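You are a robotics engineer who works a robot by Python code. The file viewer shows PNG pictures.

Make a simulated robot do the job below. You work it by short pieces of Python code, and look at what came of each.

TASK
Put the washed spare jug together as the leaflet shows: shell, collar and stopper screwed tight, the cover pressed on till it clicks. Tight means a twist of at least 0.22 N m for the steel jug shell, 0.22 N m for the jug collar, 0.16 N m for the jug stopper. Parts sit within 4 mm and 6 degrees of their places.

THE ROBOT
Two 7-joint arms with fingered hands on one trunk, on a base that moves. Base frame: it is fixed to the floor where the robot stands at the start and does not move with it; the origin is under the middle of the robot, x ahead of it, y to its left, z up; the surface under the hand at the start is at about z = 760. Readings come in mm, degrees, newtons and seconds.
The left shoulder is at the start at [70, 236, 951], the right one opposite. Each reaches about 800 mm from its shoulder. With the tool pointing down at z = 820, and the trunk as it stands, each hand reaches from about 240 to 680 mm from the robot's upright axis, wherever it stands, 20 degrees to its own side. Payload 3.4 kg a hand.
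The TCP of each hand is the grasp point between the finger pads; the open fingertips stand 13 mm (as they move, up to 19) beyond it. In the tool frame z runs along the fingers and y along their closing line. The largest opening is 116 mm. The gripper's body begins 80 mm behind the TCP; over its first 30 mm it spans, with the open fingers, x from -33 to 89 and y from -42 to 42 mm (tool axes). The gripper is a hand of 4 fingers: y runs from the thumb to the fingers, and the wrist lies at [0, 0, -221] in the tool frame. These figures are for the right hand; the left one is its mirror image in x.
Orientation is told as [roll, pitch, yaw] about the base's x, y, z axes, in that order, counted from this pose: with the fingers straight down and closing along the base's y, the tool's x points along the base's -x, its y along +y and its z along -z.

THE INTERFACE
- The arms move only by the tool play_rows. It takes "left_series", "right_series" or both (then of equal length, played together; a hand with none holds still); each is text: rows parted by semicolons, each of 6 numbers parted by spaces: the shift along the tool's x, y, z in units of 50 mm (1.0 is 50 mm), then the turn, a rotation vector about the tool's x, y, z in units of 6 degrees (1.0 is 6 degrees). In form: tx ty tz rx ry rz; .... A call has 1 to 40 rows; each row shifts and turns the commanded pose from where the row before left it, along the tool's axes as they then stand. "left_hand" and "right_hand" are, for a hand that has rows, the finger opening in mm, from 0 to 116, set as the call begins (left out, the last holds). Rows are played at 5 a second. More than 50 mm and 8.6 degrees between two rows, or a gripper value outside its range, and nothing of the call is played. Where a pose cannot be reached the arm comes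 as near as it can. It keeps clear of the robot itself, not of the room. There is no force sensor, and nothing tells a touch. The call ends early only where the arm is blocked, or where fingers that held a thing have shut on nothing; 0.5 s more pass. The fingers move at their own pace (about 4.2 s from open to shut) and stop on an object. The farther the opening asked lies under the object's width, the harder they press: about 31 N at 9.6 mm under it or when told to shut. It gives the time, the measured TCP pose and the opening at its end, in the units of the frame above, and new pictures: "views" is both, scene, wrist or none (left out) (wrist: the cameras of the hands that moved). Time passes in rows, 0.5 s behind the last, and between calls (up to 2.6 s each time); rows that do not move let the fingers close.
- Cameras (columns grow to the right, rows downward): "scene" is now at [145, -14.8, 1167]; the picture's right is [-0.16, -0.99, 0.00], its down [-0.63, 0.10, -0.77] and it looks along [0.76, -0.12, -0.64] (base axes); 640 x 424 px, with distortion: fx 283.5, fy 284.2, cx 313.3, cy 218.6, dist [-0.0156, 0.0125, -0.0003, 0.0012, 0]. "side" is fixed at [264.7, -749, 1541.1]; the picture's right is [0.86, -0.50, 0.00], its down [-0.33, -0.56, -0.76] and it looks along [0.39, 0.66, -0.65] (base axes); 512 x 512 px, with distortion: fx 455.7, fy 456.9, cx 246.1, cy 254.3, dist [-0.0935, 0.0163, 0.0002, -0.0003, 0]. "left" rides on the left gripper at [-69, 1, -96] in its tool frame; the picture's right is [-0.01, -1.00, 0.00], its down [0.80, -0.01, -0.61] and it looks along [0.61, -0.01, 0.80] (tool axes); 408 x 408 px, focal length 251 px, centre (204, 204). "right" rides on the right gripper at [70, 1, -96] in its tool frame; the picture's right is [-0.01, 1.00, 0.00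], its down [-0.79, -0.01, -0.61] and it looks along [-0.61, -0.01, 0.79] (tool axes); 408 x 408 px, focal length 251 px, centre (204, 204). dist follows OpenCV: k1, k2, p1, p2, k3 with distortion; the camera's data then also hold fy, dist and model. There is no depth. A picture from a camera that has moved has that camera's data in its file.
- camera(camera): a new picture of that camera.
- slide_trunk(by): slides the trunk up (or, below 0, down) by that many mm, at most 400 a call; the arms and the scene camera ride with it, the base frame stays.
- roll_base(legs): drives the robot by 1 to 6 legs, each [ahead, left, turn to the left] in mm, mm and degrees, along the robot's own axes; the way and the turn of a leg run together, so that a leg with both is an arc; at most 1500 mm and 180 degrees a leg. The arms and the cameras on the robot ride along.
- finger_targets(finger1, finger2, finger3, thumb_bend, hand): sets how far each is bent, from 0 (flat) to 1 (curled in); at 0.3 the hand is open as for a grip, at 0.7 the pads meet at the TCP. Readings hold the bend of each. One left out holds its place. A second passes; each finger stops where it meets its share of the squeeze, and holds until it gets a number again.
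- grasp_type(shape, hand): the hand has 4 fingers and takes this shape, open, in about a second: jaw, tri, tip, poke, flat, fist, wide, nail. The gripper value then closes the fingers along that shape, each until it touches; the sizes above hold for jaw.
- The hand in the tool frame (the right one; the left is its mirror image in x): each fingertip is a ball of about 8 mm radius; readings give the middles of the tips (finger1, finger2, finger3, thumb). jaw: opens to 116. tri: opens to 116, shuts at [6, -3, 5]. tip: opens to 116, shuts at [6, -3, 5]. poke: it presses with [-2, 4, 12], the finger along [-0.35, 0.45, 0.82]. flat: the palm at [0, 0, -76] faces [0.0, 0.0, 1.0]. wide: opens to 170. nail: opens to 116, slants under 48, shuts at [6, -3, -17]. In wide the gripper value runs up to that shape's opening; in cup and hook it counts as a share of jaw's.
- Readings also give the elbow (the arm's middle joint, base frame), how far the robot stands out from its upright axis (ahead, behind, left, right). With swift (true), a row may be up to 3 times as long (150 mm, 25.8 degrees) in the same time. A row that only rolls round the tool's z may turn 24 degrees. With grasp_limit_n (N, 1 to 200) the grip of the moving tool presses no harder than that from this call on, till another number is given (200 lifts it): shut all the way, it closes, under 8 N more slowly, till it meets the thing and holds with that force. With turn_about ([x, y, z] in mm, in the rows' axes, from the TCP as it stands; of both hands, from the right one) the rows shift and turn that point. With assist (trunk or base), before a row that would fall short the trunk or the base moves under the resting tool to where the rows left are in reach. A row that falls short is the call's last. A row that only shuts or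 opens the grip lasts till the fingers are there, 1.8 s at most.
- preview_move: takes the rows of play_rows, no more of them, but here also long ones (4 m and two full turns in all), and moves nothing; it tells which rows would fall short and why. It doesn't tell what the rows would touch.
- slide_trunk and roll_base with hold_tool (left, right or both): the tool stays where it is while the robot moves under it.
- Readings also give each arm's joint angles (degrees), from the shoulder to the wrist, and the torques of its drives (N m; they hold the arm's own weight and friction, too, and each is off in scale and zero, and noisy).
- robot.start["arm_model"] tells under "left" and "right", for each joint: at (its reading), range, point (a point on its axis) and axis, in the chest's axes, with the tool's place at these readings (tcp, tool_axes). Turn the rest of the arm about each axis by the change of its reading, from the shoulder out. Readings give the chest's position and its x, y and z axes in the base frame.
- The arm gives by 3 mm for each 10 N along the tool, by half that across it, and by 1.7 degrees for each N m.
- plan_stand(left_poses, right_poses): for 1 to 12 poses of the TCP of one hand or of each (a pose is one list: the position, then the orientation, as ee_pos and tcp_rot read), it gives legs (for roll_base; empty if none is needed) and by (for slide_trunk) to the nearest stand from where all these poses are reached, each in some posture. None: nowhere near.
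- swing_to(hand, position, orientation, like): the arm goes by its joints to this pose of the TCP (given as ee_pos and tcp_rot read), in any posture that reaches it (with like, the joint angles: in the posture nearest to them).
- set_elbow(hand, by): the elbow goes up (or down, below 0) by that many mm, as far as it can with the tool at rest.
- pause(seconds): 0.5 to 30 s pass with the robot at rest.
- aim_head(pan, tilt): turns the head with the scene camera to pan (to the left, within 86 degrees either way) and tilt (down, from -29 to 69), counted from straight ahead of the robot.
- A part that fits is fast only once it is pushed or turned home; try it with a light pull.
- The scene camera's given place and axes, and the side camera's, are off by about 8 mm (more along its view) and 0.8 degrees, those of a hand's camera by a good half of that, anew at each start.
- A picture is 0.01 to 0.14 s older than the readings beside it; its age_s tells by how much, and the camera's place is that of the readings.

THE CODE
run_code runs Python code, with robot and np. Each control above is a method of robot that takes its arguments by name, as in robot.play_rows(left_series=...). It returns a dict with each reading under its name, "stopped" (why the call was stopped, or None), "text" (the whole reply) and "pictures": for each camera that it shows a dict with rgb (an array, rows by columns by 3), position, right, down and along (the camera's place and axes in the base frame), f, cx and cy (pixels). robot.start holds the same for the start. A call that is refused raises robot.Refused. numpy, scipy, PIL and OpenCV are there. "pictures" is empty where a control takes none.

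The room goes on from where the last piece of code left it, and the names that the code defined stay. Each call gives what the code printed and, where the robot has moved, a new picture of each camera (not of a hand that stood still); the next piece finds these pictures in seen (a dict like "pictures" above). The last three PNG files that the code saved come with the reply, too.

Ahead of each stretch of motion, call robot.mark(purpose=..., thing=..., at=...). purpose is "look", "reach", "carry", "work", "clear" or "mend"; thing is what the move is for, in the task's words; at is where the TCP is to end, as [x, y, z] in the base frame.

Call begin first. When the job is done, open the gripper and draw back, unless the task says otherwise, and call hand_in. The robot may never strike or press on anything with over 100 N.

Request:
begin()

```text
The code runs in /workdir/runs/start0.
time_s: 0.0
left_ee_pos: [352.7, 210.9, 1080.7]
left_tcp_rot: [0.1, 0.1, -0.1]
left_opening: 116.0
left_shape: jaw
left_bend: [0.3, 0.3, 0.3, 0.3]
left_fingertips: [[-18.8, 65.9, 4.3], [18.4, 66.3, 5.1], [18.2, -66.2, 5.1], [-18.6, -65.7, 5.2]]
left_joint angles: [158.8, 41.4, -113.8, 89.3, -39.9, 115.2, -41.4]
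left_joint torques: [6.84, -3.25, 3.61, -3.37, -0.04, -0.01, -0.03]
left_elbow: [159.4, 396.8, 1152.7]
right_ee_pos: [433.6, -181.8, 1042.4]
right_tcp_rot: [0.0, 0.1, 0.0]
right_opening: 116.0
right_shape: jaw
right_bend: [0.3, 0.3, 0.3, 0.3]
right_fingertips: [[19.1, 66.3, 5.6], [-19.6, 66.0, 4.7], [-19.3, -66.5, 4.1], [19.6, -65.8, 4.7]]
right_joint angles: [135.9, 34.9, -97.2, 79.0, -55.2, 115.2, 139.6]
right_joint torques: [9.36, -2.44, 3.23, -2.63, 0.26, 0.15, 0.02]
right_elbow: [242.6, -369.0, 1121.0]
trunk travel left (down, up): [-458.0, 482.0]
robot x, y, heading: [2.0, 2.0, -0.3]
stands out: [484.0, 263.0, 472.0, 438.0]
chest position: [1.2, -0.5, 950.7]
chest axes: [[1.0, 0.0, -0.0022], [0.0, 1.0, -0.0001], [0.0022, 0.0001, 1.0]]
head pan, tilt: [-9.2, 39.3]
at 0 s; pictures: scene, right, left, side
```

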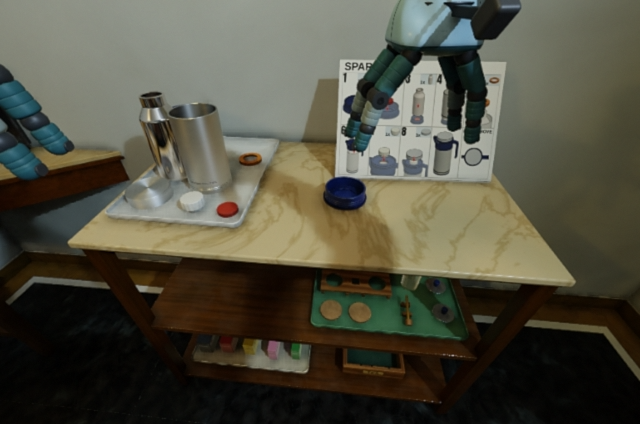

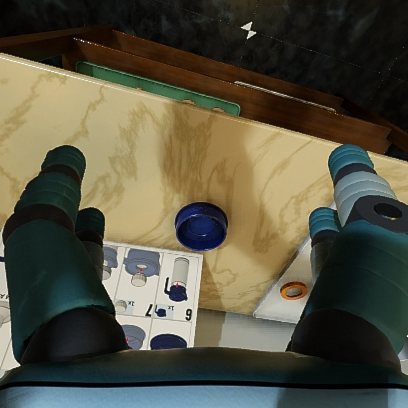

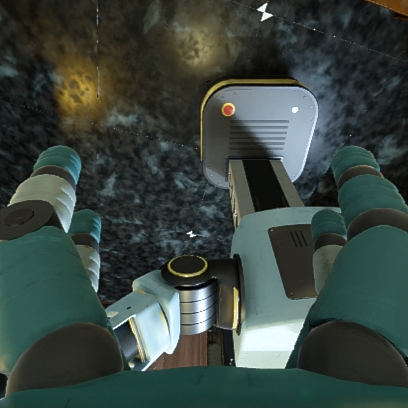

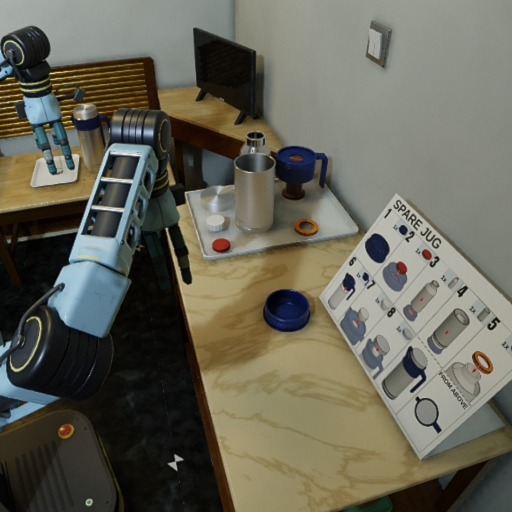

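```python
from PIL import Image
import cv2, json
S=robot.start
print(S.keys())
for k,v in S['pictures'].items():
    print(k,{a:b for a,b in v.items() if a!='rgb'}, v['rgb'].shape)
print(json.dumps(S['arm_model']))
def crop(p,box,s,name):
    im=Image.fromarray(p['rgb'] if isinstance(p,dict) else p).crop(box)
    im=im.resize((int(im.width*s),int(im.height*s)),Image.LANCZOS); im.save(name)
P=S['pictures']
crop(P['side'],(305,180,512,470),4.5,'a.png')
crop(P['scene'],(320,45,520,220),5.5,'b.png')
crop(P['side'],(175,115,375,275),6,'c.png')
```

```text
dict_keys(['stopped', 'text', 'time_s', 'left_ee_pos', 'left_tcp_rot', 'left_opening', 'left_shape', 'left_bend', 'left_fingertips', 'left_joint angles', 'left_joint torques', 'left_elbow', 'right_ee_pos', 'right_tcp_rot', 'right_opening', 'right_shape', 'right_bend', 'right_fingertips', 'right_joint angles', 'right_joint torques', 'right_elbow', 'trunk travel left (down, up)', 'robot x, y, heading', 'stands out', 'chest position', 'chest axes', 'head pan, tilt', 'pictures', 'arm_model'])
scene {'position': array([ 145. ,  -14.8, 1167. ]), 'right': array([-1.595e-01, -9.872e-01,  5.000e-04]), 'down': array([-0.6274,  0.101 , -0.7722]), 'along': array([ 0.7622, -0.1234, -0.6354]), 'f': 283.5, 'cx': 313.3, 'cy': 218.6, 'fy': 284.2, 'dist': array([-0.0156,  0.0125, -0.0003,  0.0012,  0.    ]), 'model': 'radial', 'age_s': 0.029} (424, 640, 3)
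right {'position': array([ 364.3, -179.1, 1139.2]), 'right': array([ 8.6e-03,  1.0e+00, -9.0e-04]), 'down': array([ 0.7952, -0.0063,  0.6062]), 'along': array([ 0.6062, -0.006 , -0.7953]), 'f': 250.9, 'cx': 204.0, 'cy': 204.0, 'age_s': 0.021} (408, 408, 3)
left {'position': array([ 423.3,  211.9, 1177.5]), 'right': array([ 0.0102, -1.    ,  0.0015]), 'down': array([-0.7948, -0.0072,  0.6068]), 'along': array([-0.6068, -0.0074, -0.7949]), 'f': 250.9, 'cx': 204.0, 'cy': 204.0, 'age_s': 0.041} (408, 408, 3)
side {'position': array([ 264.7, -749. , 1541.1]), 'right': array([ 0.8633, -0.5048,  0.    ]), 'down': array([-0.326 , -0.5576, -0.7634]), 'along': array([ 0.3853,  0.659 , -0.6459]), 'f': 455.7, 'cx': 246.1, 'cy': 254.3, 'fy': 456.9, 'dist': array([-0.0935,  0.0163,  0.0002, -0.0003,  0.    ]), 'model': 'radial', 'age_s': 0.104} (512, 512, 3)
{"left": {"at": [158.81, 41.43, -113.83, 89.31, -39.93, 115.2, -41.44], "range": [[-66.0, 170.0], [-23.0, 147.0], [-147.0, 147.0], [2.0, 144.0], [-164.0, 164.0], [-115.0, 115.0], [-172.0, 172.0]], "point": [[67.9, 169.1, 0.3], [67.9, 236.0, 0.3], [90.0, 290.3, 57.7], [158.6, 397.3, 203.7], [224.2, 350.6, 265.2], [347.5, 210.7, 353.5], [347.7, 210.7, 298.5]], "axis": [[0.0, -1.0, -0.0001], [-0.9332, 0.0, 0.3594], [-0.2695, -0.6616, -0.6998], [0.7576, 0.303, -0.5782], [-0.5977, 0.6779, -0.4279], [0.7493, 0.6622, 0.0025], [-0.0034, 0.0001, 1.0]], "slides": [false, false, false, false, false, false, false], "tcp": [348.3, 210.7, 132.1], "tool_axes": [[-1.0, -0.0006, -0.0034], [-0.0006, 1.0, -0.0001], [0.0034, -0.0001, -1.0]]}, "right": {"at": [135.88, 34.91, -97.23, 79.01, -55.21, 115.18, 139.63], "range": [[-66.0, 170.0], [-23.0, 147.0], [-147.0, 147.0], [2.0, 144.0], [-164.0, 164.0], [-115.0, 115.0], [-172.0, 172.0]], "point": [[67.9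, -169.3, 0.2], [67.9, -236.2, 0.2], [114.6, -283.2, 48.6], [237.5, -369.4, 170.8], [307.7, -323.0, 227.1], [428.3, -180.7, 315.4], [428.5, -180.7, 260.4]], "axis": [[0.0, -1.0, -0.0001], [0.7194, 0.0001, -0.6946], [0.5696, -0.5724, 0.5899], [-0.6637, 0.1031, 0.7409], [0.5846, 0.6895, 0.4277], [-0.7619, 0.6476, -0.0026], [0.0035, 0.0001, -1.0]], "slides": [false, false, false, false, false, false, false], "tcp": [429.1, -180.7, 94.0], "tool_axes": [[-1.0, 0.0, -0.0035], [0.0, 1.0, 0.0001], [0.0035, 0.0001, -1.0]]}}
at 0 s; pictures: a.png, b.png, c.png
```

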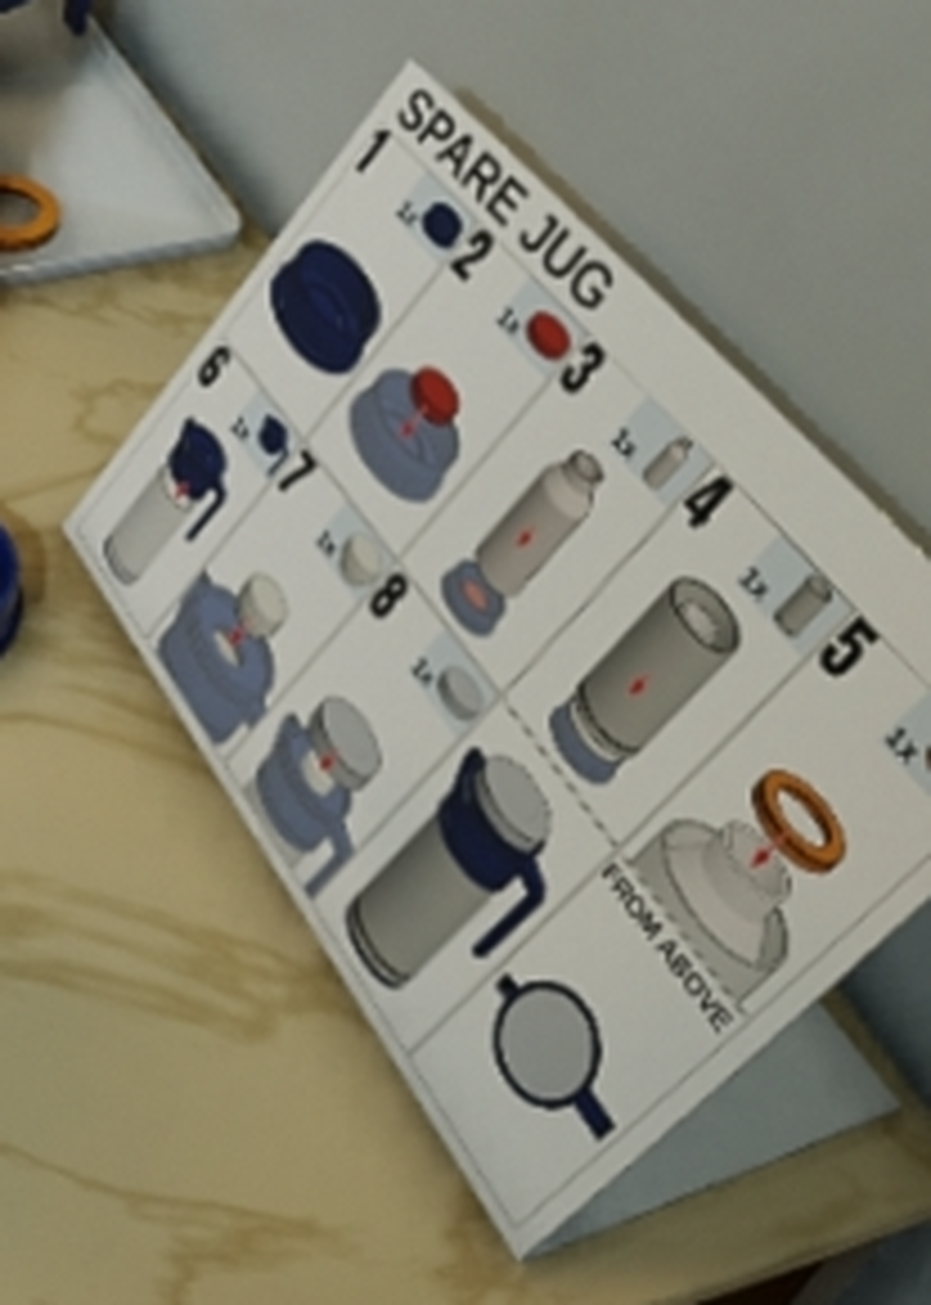

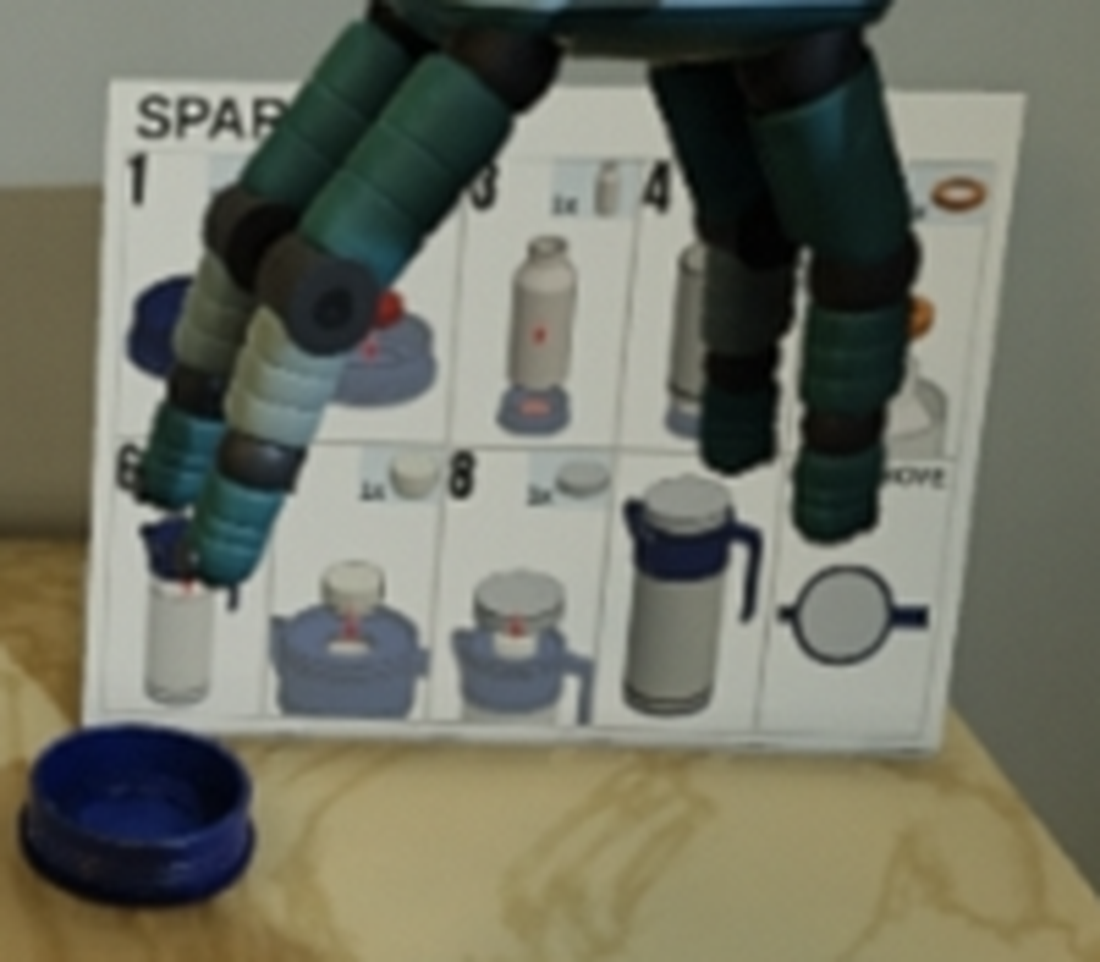

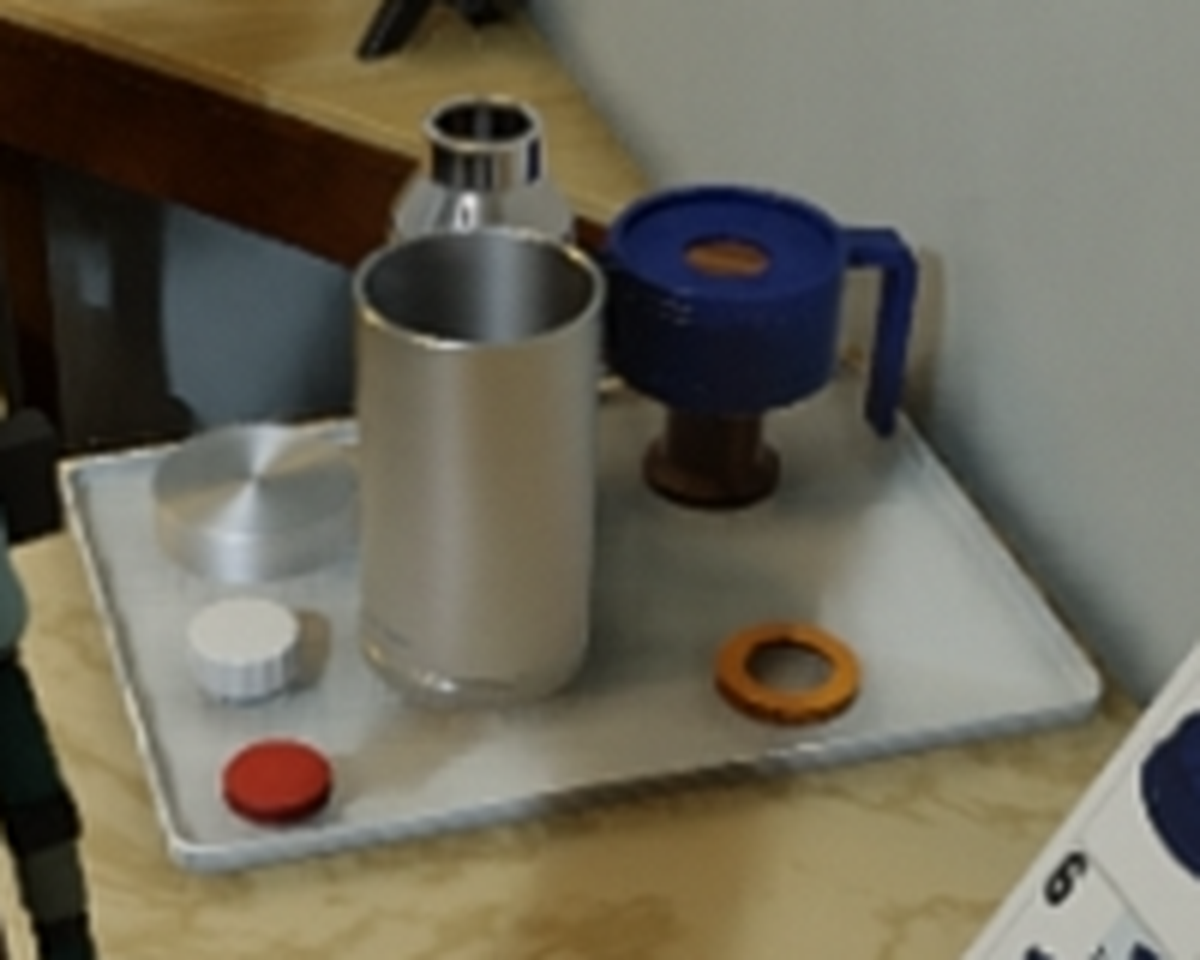

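```python
def avg(cam,n=6):
    ps=[robot.camera(camera=cam)['pictures'][cam] for i in range(n)]
    p=dict(ps[-1]); p['rgb']=np.clip(np.mean([q['rgb'].astype(float) for q in ps],0)+.5,0,255).astype(np.uint8)
    return p
side0=avg('side'); scene0=avg('scene'); right0=avg('right')
src=np.float32([[305+410/4.5,180+60/4.5],[305+1010/4.5,180+620/4.5],[305+520/4.5,180+1258/4.5],[305+63/4.5,180+523/4.5]])
src[1]=[545,332]
H=cv2.getPerspectiveTransform(src,np.float32([[0,0],[1500,0],[1500,1000],[0,1000]]))
Image.fromarray(cv2.warpPerspective(side0['rgb'],H,(1500,1000),flags=cv2.INTER_LANCZOS4)).save('a.png')
crop(scene0,(90,75,300,240),6,'b.png')
crop(side0,(20,85,130,195),8,'c.png')
```

```text
at 0 s; pictures: a.png, b.png, c.png
```

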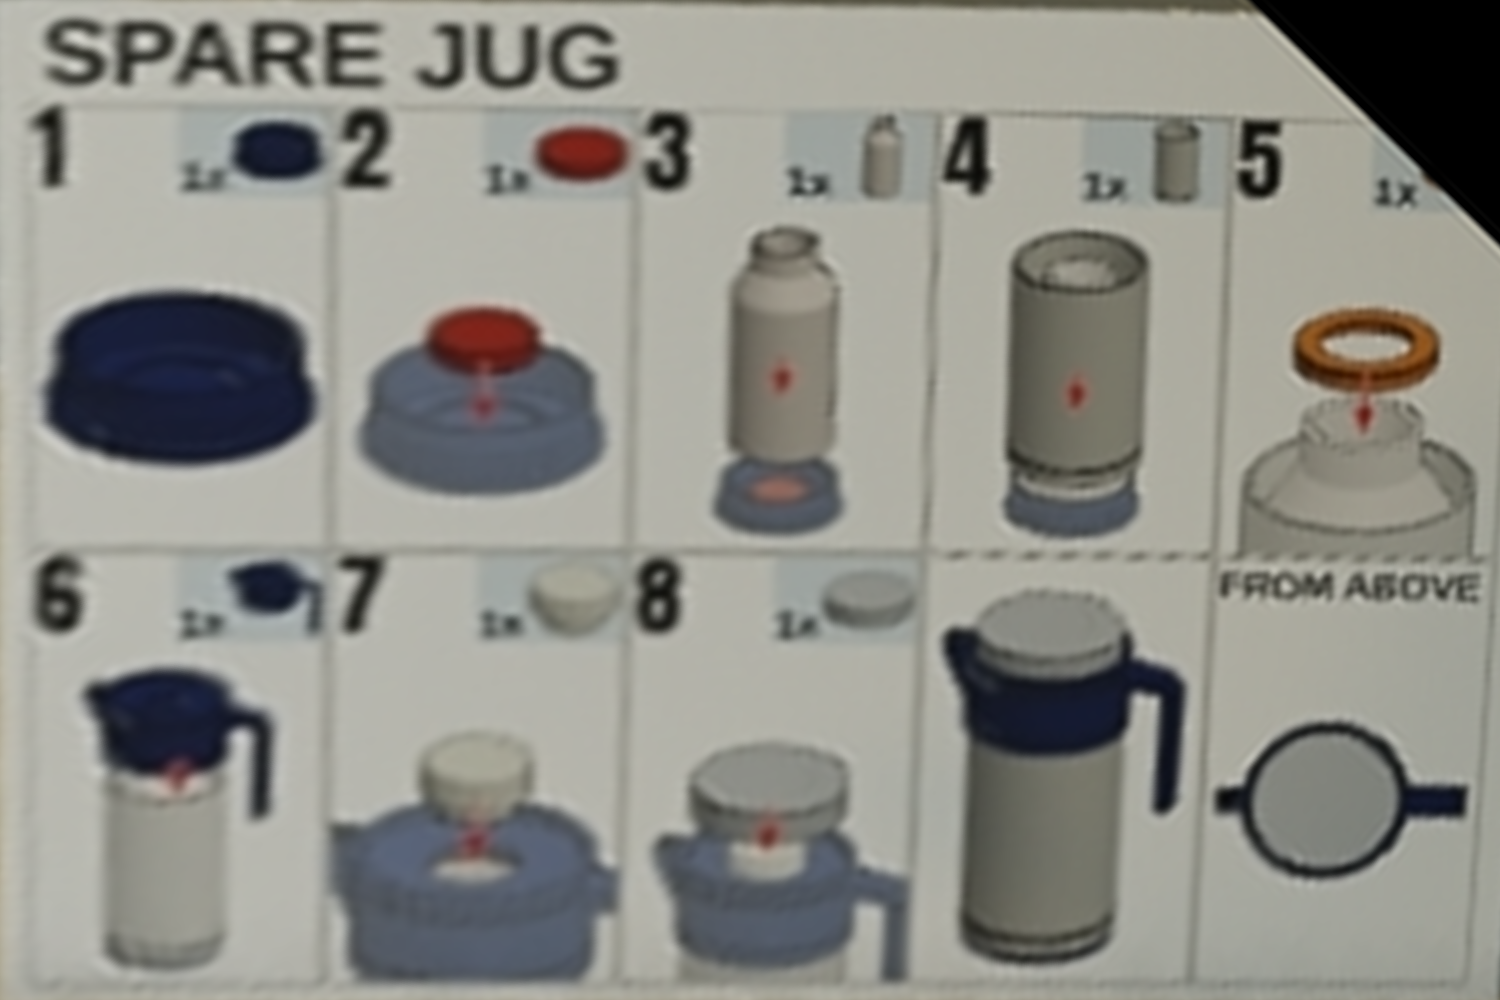

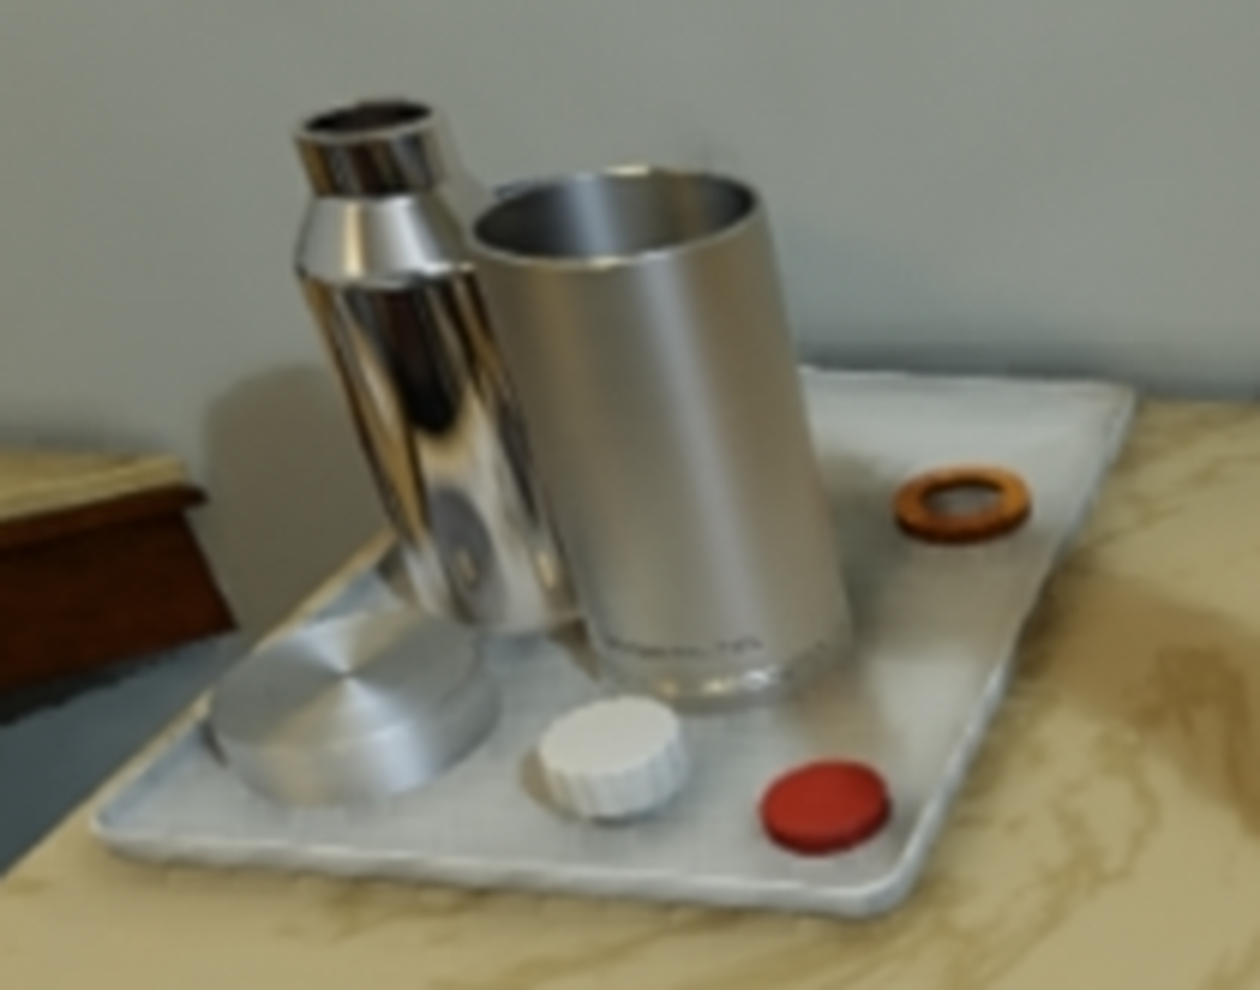

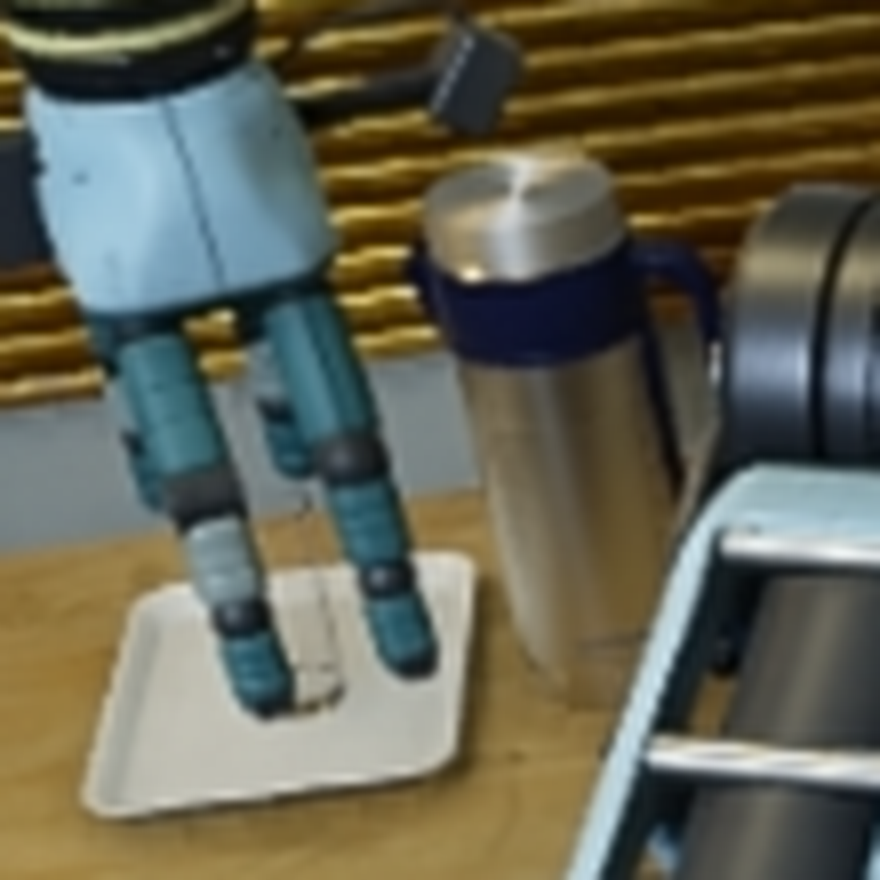

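```python
from scipy.spatial.transform import Rotation as Rot
from scipy.optimize import least_squares
from PIL import ImageDraw
np.set_printoptions(precision=1,suppress=True,linewidth=160)
def camR(p):
    M=np.array([p['right'],p['down'],p['along']],float)
    u,_,vt=np.linalg.svd(M); return u@vt
def Kd(p):
    return np.array([[p['f'],0,p['cx']],[0,p.get('fy',p['f']),p['cy']],[0,0,1.]]), np.array(p.get('dist',np.zeros(5)),float)
def proj(p,X):
    X=np.atleast_2d(np.array(X,float)); c=(X-p['position'])@camR(p).T
    K,d=Kd(p); x=c[:,0]/c[:,2]; y=c[:,1]/c[:,2]; r2=x*x+y*y
    k=1+d[0]*r2+d[1]*r2**2+d[4]*r2**3
    xd=x*k+2*d[2]*x*y+d[3]*(r2+2*x*x); yd=y*k+d[2]*(r2+2*y*y)+2*d[3]*x*y
    return np.c_[K[0,0]*xd+K[0,2],K[1,1]*yd+K[1,2]]
def ray(p,uv):
    K,d=Kd(p); n=cv2.undistortPoints(np.array(uv,float).reshape(1,1,2),K,d).ravel()
    v=camR(p).T@np.r_[n,1]; return v/np.linalg.norm(v)
def onz(p,uv,z):
    v=ray(p,uv); return p['position']+v*(z-p['position'][2])/v[2]
def tri(*obs):
    A=np.zeros((3,3));b=np.zeros(3)
    for p,uv in obs:
        v=ray(p,uv);M=np.eye(3)-np.outer(v,v);A+=M;b+=M@p['position']
    X=np.linalg.solve(A,b)
    return X,[round(float(np.linalg.norm(np.cross(ray(p,uv),X-p['position']))),1) for p,uv in obs]
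sc=lambda u,v:(90+u/6-.5,75+v/6-.5)
sd=lambda u,v:(175+u/6-.5,115+v/6-.5)
pts={'pad':(sc(824,800),sd(277,774)),'stopper':(sc(608,735),sd(243,633)),'cover':(sc(345,677),sd(253,478)),'ring':(sc(962,497),sd(787,664)),'shell':(sc(616,217),sd(480,287)),'liner':(sc(366,120),sd(484,121)),'trayFR':(sc(885,900),sd(180,853)),'trayFL':(sc(92,822),sd(62,465)),'trayBR':(sc(1135,388),sd(1103,692))}
for k,(a,b) in pts.items(): print(k,*tri((scene0,a),(side0,b)))
print('base',tri((scene0,(345,187)),(side0,(287,303)),(right0,(201,226))))
for uv in [(68,242),(575,282),(492,175),(280,142),(335,178),(490,182)]: print(uv,onz(scene0,uv,760))
print(tri((scene0,(339.5,59)),(side0,(395.6,193))),tri((scene0,(335,177)),(side0,(318.5,296))),tri((scene0,(491,181)),(side0,(420,459))))
crop(scene0,(315,165,375,220),14,'a.png');crop(side0,(255,280,320,340),14,'b.png');crop(right0,(165,190,240,260),12,'c.png')
```

```text
pad [681.3  98.  779.6] [1.9, 1.9]
stopper [705.3 174.9 800.5] [1.0, 1.0]
cover [769.5 288.4 798.6] [2.9, 2.9]
ring [925.   50.2 778.2] [2.9, 2.9]
shell [816.9 151.4 956.2] [3.6, 3.6]
liner [878.  248.6 978.6] [4.5, 4.5]
trayFR [620.8  73.  778. ] [2.1, 2.1]
trayFL [696.7 358.9 790.7] [3.2, 3.2]
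trayBR [1038.4  -42.   778.8] [3.2, 3.2]
base (array([ 696.9, -183.7,  790.8]), [3.8, 8.5, 12.1])
(68, 242) [638.7 418.8 760. ]
(575, 282) [ 384.1 -525.1  760. ]
(492, 175) [ 742.3 -615.7  760. ]
(280, 142) [1050.6  -47.6  760. ]
(335, 178) [ 795.8 -180.2  760. ]
(490, 182) [ 710.1 -587.   760. ]
(array([ 945.2, -210.8, 1023.4]), [2.4, 2.4]) (array([ 797.1, -179.1,  764.7]), [2.3, 2.3]) (array([ 713.3, -591.6,  761. ]), [0.2, 0.2])
at 0 s; pictures: a.png, b.png, c.png
```

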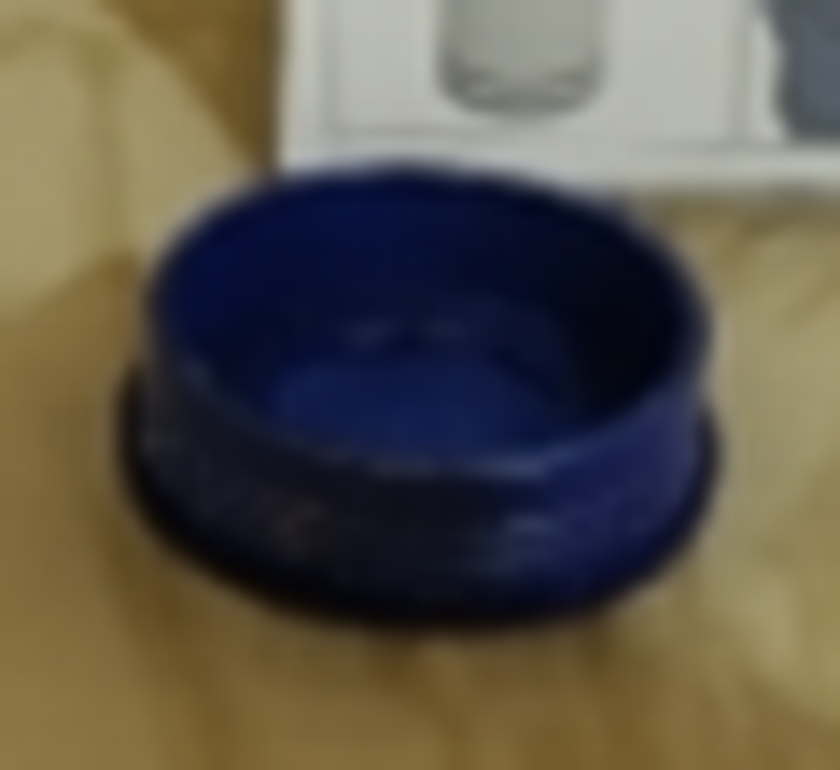

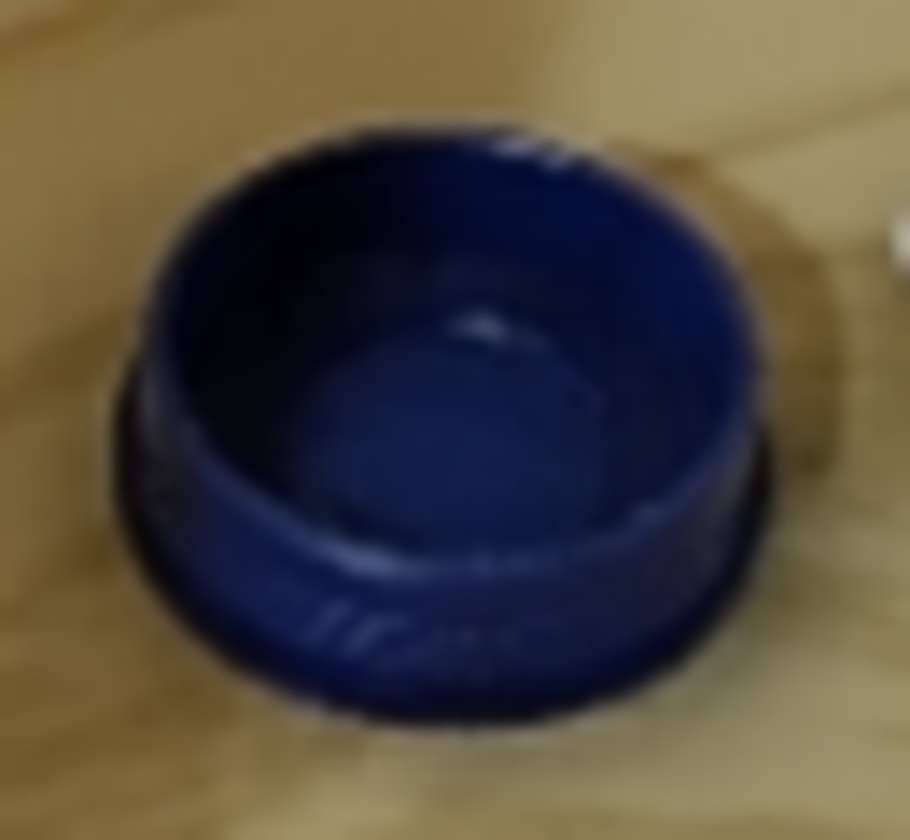

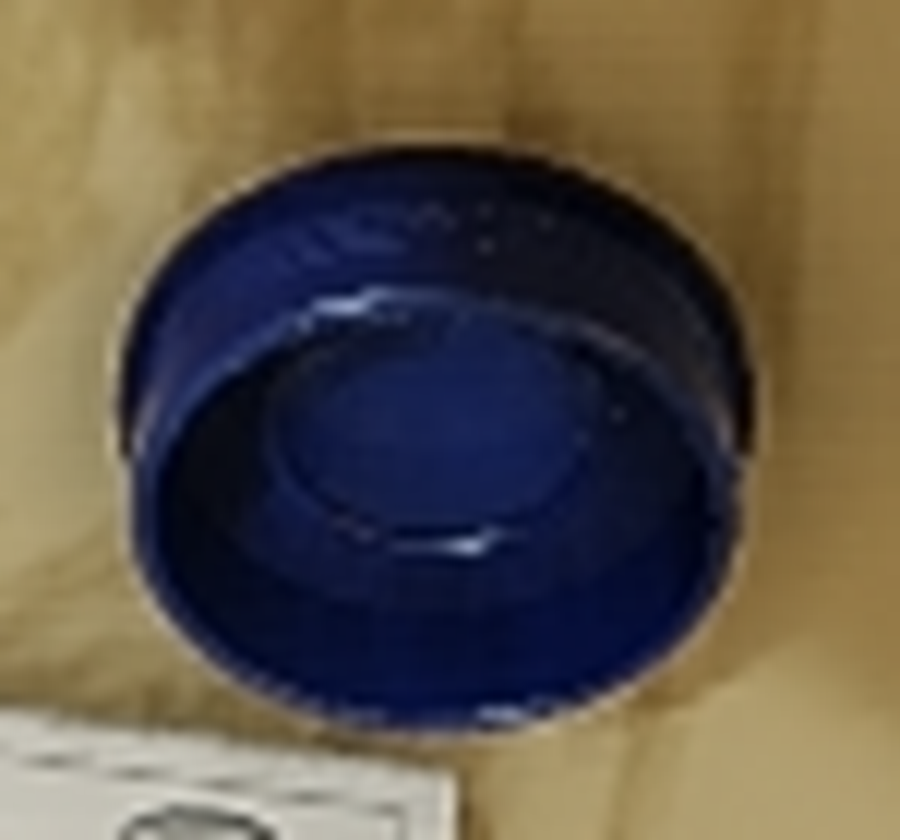

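```python
left0=avg('left')
print(tri((left0,(228.5,109.5)),(side0,(66,430))))
for z in (200,250,300):
    print(z,[onz(left0,uv,z)[:2] for uv in [(255,84),(225,86),(208,97),(202,115),(202,165),(290,85),(310,95),(319,115),(312,160)]])
print([onz(left0,uv,60)[:2] for uv in [(255,78),(225,80),(208,92)]])
print('collar', [onz(side0,sd(726,243),z) for z in (880,900,920)], onz(side0,sd(712,468),772))
crop(left0,(180,60,340,220),6,'a.png');crop(side0,(0,330,260,512),4,'b.png');crop(scene0,(60,220,600,424),2.5,'c.png')
```

```text
(array([141.9, 121. , 256.5]), [5.5, 5.5])
200 [array([221. ,  25.2]), array([213.2, 132.5]), array([175. , 193.1]), array([108.9, 214.9]), array([-108. ,  213.8]), array([ 218.9, -101.3]), array([ 185.7, -182.4]), array([ 113.3, -236.6]), array([ -79.2, -261.9])]
250 [array([231.3,  34.7]), array([224. , 136.6]), array([187.7, 194.1]), array([125. , 214.8]), array([-80.8, 213.7]), array([229.3, -85.3]), array([ 197.8, -162.2]), array([ 129.1, -213.7]), array([ -53.5, -237.7])]
300 [array([241.7,  44.3]), array([234.7, 140.7]), array([200.4, 195. ]), array([141. , 214.6]), array([-53.6, 213.6]), array([239.8, -69.3]), array([ 210. , -142.1]), array([ 145. , -190.7]), array([ -27.8, -213.5])]
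[array([214.4,   1.4]), array([205.7, 122.5]), array([159.3, 190.8])]
collar [array([1024.7,  252.7,  880. ]), array([1001.7,  222.4,  900. ]), array([978.7, 192.1, 920. ])] [1000.6  218.6  772. ]
at 0 s; pictures: a.png, b.png, c.png
```

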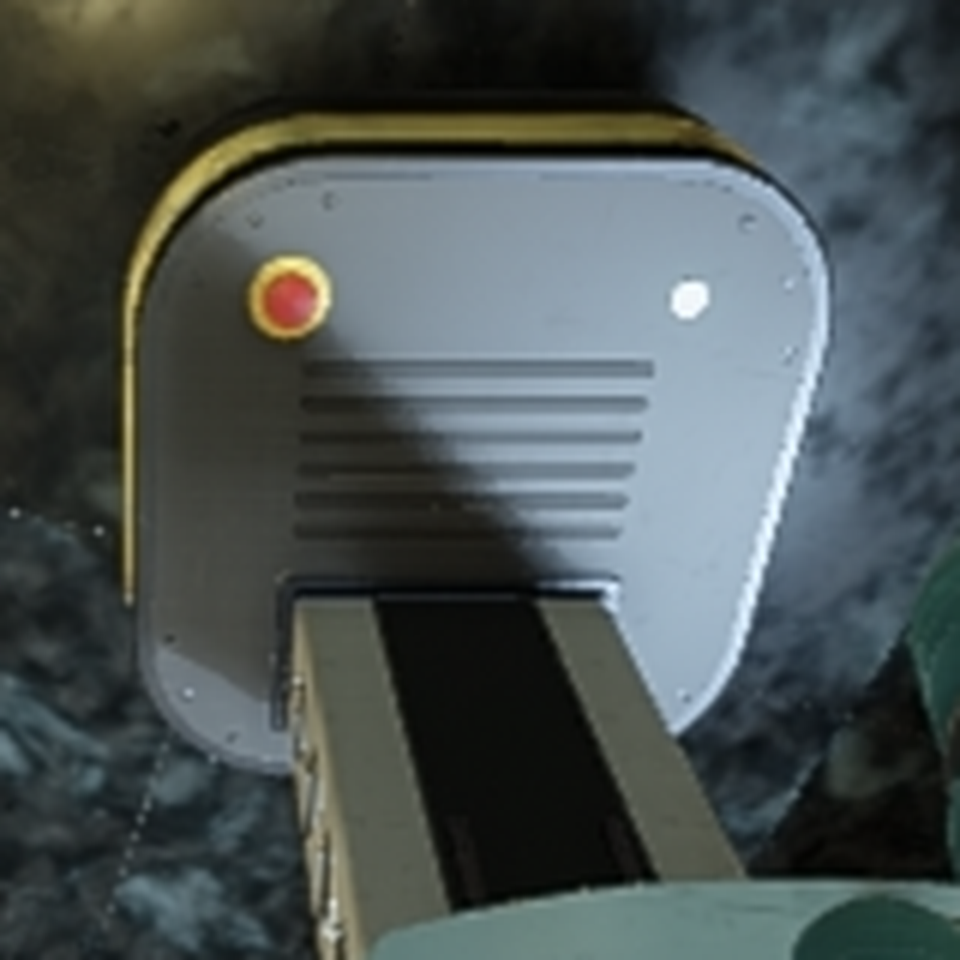

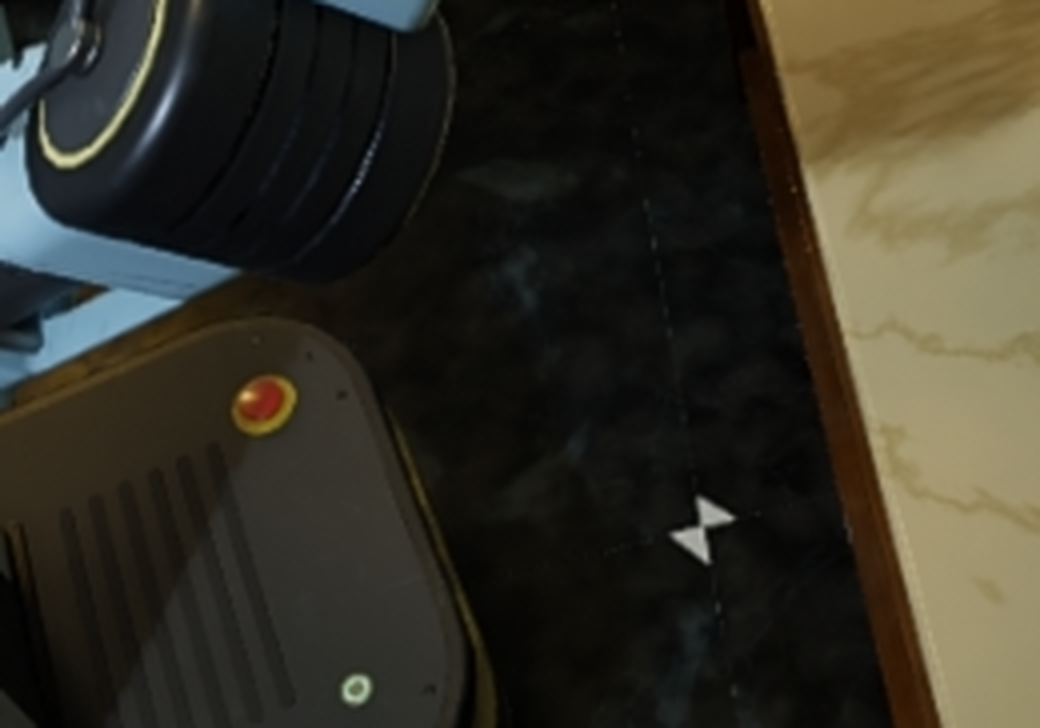

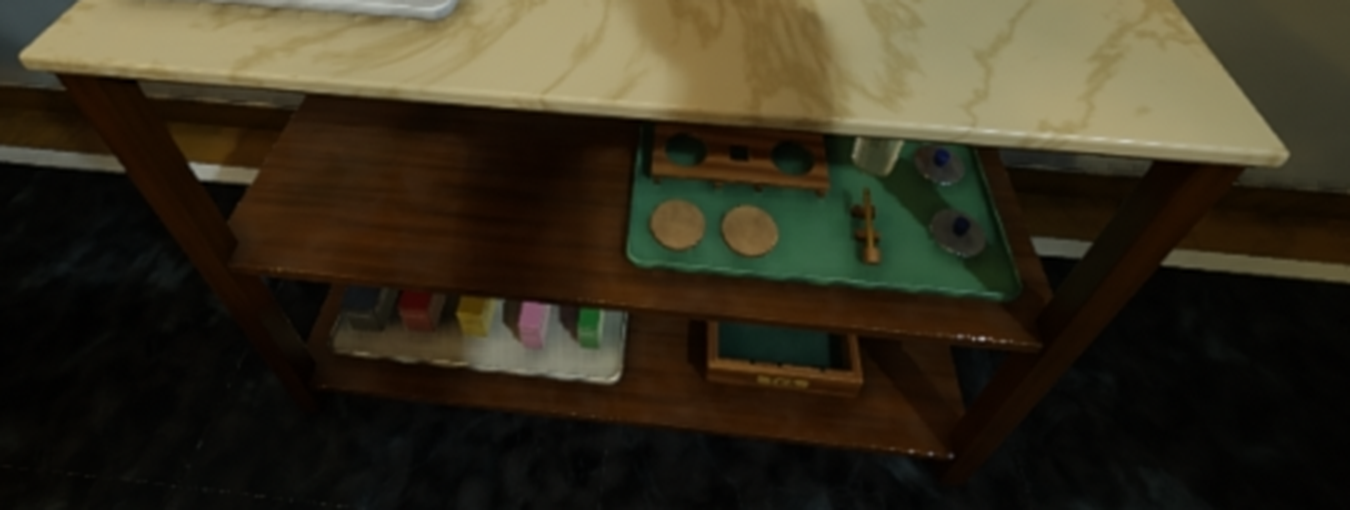

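```python
a0=np.radians(-15.1); U=np.array([np.cos(a0),np.sin(a0)]); V=np.array([-np.sin(a0),np.cos(a0)])
uv_=lambda X:np.r_[X[:2]@U,X[:2]@V,X[2:]]
s2=lambda u,v:(60+u/2.5,220+v/2.5)
print('legs',[uv_(onz(scene0,s2(*q),0)) for q in [(310,411),(955,484)]])
for z in (100,130,160): print(z,[uv_(onz(scene0,s2(*q),z)) for q in [(315,389),(950,456)]])
for z in (400,440,480): print(z,[uv_(onz(scene0,s2(*q),z)) for q in [(230,268),(1040,345)]])
AM=S['arm_model']
def fk(side,q,full=False):
    m=AM[side]; R=np.eye(3); t=np.zeros(3); pts=[]
    for i in range(7):
        ax=np.array(m['axis'][i]); ax/=np.linalg.norm(ax); p=np.array(m['point'][i])
        pts.append(R@p+t)
        Ri=Rot.from_rotvec(ax*np.radians(q[i]-m['at'][i])).as_matrix()
        t=t+R@(p-Ri@p); R=R@Ri
    T=R@np.array(m['tcp'])+t; A=R@np.array(m['tool_axes']).T
    return (T,A,pts) if full else (T,A)
print(fk('left',[0,0,0,0,0,0,0],True))
r=robot.plan_stand(left_poses=[[681,98,785,0,0,0],[697,-184,790,0,0,0],[697,-184,1160,0,0,0],[1001,220,880,0,0,0],[1001,220,940,0,0,0],[925,50,785,0,0,0],[878,249,965,0,0,0]])
print(r['text'])
for i in range(3):
    r=robot.camera(camera='side'); print(r.keys()); print(r.get('left_joint torques'),r.get('left_ee_pos'),r.get('left_fingertips'))
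```

```text
legs [array([518.3, 556.9,   0. ]), array([ 523.2, -395. ,    0. ])]
100 [array([514.5, 517.2, 100. ]), array([ 522.8, -360.5,  100. ])]
130 [array([504.1, 503.3, 130. ]), array([ 512.1, -349.7,  130. ])]
160 [array([493.7, 489.4, 160. ]), array([ 501.5, -338.9,  160. ])]
400 [array([526.9, 536.7, 400. ]), array([ 533.7, -373.3,  400. ])]
440 [array([506.9, 509.9, 440. ]), array([ 513.4, -352.7,  440. ])]
480 [array([487. , 483.1, 480. ]), array([ 493.1, -332. ,  480. ])]
(array([  69.7,  236.1, -798.1]), array([[-0.,  1.,  0.],
       [ 1.,  0.,  0.],
       [ 0.,  0., -1.]]), [array([ 67.9, 169.1,   0.3]), array([ 67.9, 236. ,   0.3]), array([ 68.1, 236. , -81.7]), array([  97.2,  236.1, -273.1]), array([  68.7,  236.1, -370.4]), array([  69.2,  236.1, -576.7]), array([  69.3,  236.1, -631.7])])
legs: [[300.0, 300.0, 0.0], [0.0, 0.0, -90.0]]
by: 200.0
dict_keys(['stopped', 'text', 'taken', 'pictures'])
None None None
dict_keys(['stopped', 'text', 'taken', 'pictures'])
None None None
dict_keys(['stopped', 'text', 'taken', 'pictures'])
None None None
at 0 s; pictures: scene, side
```

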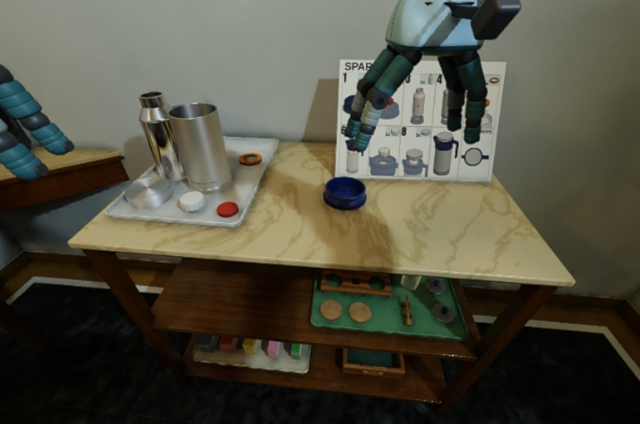

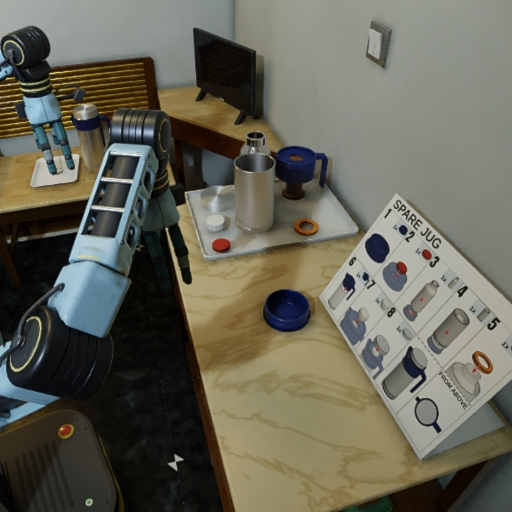

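```python
LOG=[]
def show(r,side='left'):
    print('t',r['time_s'],'stop',r['stopped'],'pos',r[side+'_ee_pos'],'rot',r[side+'_tcp_rot'],'open',r[side+'_opening'],'\n q',r[side+'_joint angles'],'tau',list(r[side+'_joint torques']),'elbow',r[side+'_elbow'],'chest',r['chest position'])
robot.mark(purpose='reach',thing='red pad of the spare jug',at=[612,10,1281])
r=robot.slide_trunk(by=200); LOG.append(r)
th=np.radians(-50); d=np.array([223.,144.])
c,s=np.cos(th/2),np.sin(th/2)
leg=np.array([[c,s],[-s,c]])@d/(np.sin(th/2)/(th/2))
r=robot.roll_base(legs=[[float(leg[0]),float(leg[1]),-50.]]); LOG.append(r); print(r['stopped'])
scene_a=r['pictures']['scene']
robot.mark(purpose='look',thing='jug parts on the tray',at=[612,10,1281])
r=robot.aim_head(pan=42,tilt=47); LOG.append(r)
print(r['text'])
```

```text
None
time_s: 7.6
left_ee_pos: [609.8, 11.7, 1281.2]
left_tcp_rot: [0.0, 0.1, -49.4]
left_opening: 116.0
left_shape: jaw
left_bend: [0.3, 0.3, 0.3, 0.3]
left_fingertips: [[-18.8, 65.9, 4.3], [18.4, 66.3, 5.1], [18.2, -66.2, 5.1], [-18.6, -65.7, 5.2]]
left_joint angles: [158.9, 41.5, -113.9, 89.4, -39.8, 115.2, -41.5]
left_joint torques: [6.98, -3.09, 3.6, -3.23, -0.03, -0.05, 0.0]
left_elbow: [625.3, 280.1, 1355.9]
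right_ee_pos: [364.3, -304.1, 1241.8]
right_tcp_rot: [0.0, 0.1, -49.4]
right_opening: 116.0
right_shape: jaw
right_bend: [0.3, 0.3, 0.3, 0.3]
right_fingertips: [[19.1, 66.3, 5.6], [-19.6, 66.0, 4.7], [-19.3, -66.5, 4.1], [19.6, -65.8, 4.7]]
right_joint angles: [135.7, 35.0, -97.0, 79.1, -55.3, 115.3, 139.8]
right_joint torques: [9.11, -2.61, 3.41, -2.4, 0.24, 0.12, 0.02]
right_elbow: [95.1, -278.6, 1322.5]
trunk travel left (down, up): [-658.0, 282.0]
robot x, y, heading: [222.2, 141.0, -49.2]
stands out: [484.0, 263.0, 473.0, 438.0]
chest position: [222.1, 141.7, 1151.9]
chest axes: [[0.6506, -0.7594, -0.0023], [0.7594, 0.6506, -0.0002], [0.0016, -0.0016, 1.0]]
head pan, tilt: [42.1, 47.1]
at 8 s; pictures: scene, right, left, side
```

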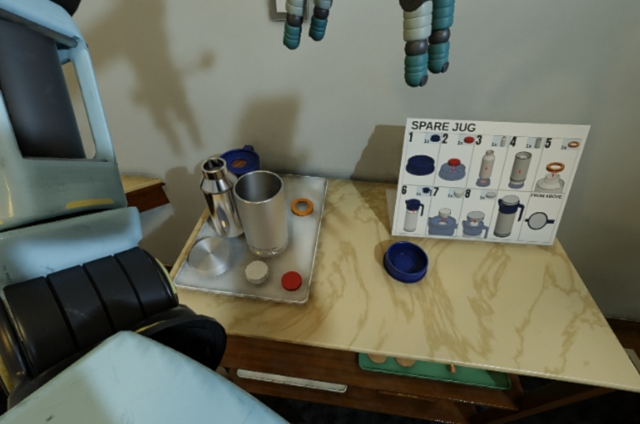

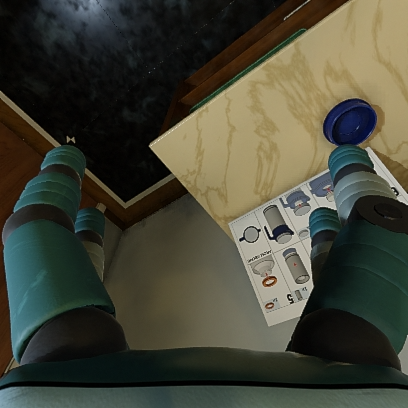

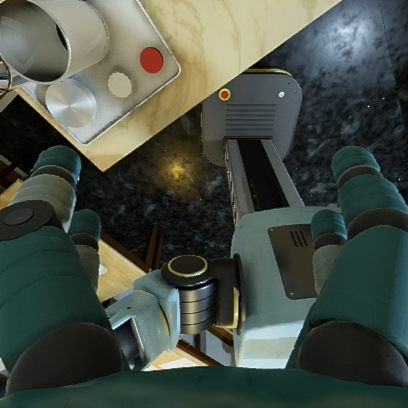

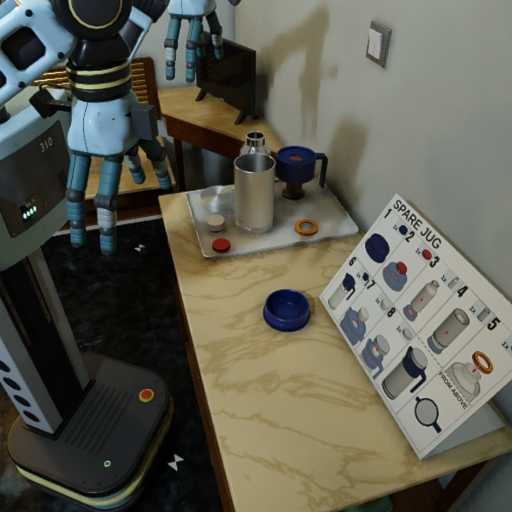

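```python
R0=np.diag([-1.,1,-1])
def toolR(rpy): return Rot.from_euler('xyz',rpy,degrees=True).as_matrix()@R0
side1=avg('side'); scene1=avg('scene'); right1=avg('right'); left1=avg('left')
for rr,p in ((S,left0),(r,left1)):
    Rt=toolR(rr['left_tcp_rot']); print(Rt.T@(p['position']-np.array(rr['left_ee_pos'])), np.round(Rt.T@p['along'],4).tolist(), np.round(Rt.T@p['right'],4).tolist())
VIEWS={}
def addv(n,p,c): p['cam']=c; p['name']=n; VIEWS[n]=p
for n,p,c in [('side0',side0,'side'),('side1',side1,'side'),('scene0',scene0,'scene'),('scene1',scene1,'scene'),('scene_a',scene_a,'scene'),('right0',right0,'right'),('right1',right1,'right'),('left0',left0,'left'),('left1',left1,'left')]: addv(n,p,c)
def ortho(p,O,e1,e2,n1,n2,res=1.):
    g1,g2=np.meshgrid(np.arange(n1)*res,np.arange(n2)*res)
    X=O+g1.reshape(-1,1)*e1+g2.reshape(-1,1)*e2
    uv=proj(p,X); c=(X-p['position'])@camR(p).T
    uv[(c[:,2]<10)|(np.hypot(c[:,0],c[:,1])>1.5*c[:,2])]=-100
    uv=uv.reshape(n2,n1,2).astype(np.float32)
    return cv2.remap(p['rgb'],uv[...,0],uv[...,1],cv2.INTER_CUBIC)
U3=np.r_[U,0];V3=np.r_[V,0]
O=U3*1050+V3*600+[0,0,760]
ims=[ortho(VIEWS[n],O,-V3,-U3,700,380,1.5) for n in ['side1','scene0','scene1','right0','right1','left1']]
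Image.fromarray(np.vstack([np.hstack(ims[i:i+2]) for i in (0,2,4)])).save('a.png')
crop(scene1,(165,135,335,310),6,'b.png');crop(left1,(0,0,190,150),6,'c.png')
```

```text
[-70.4   1.3 -96.9] [0.6054, -0.0098, 0.7959] [-0.0119, -1.0, -0.0033]
[-69.6   2.  -97.9] [0.6073, -0.0071, 0.7944] [-0.0098, -1.0, -0.0015]
at 8 s; pictures: a.png, b.png, c.png
```

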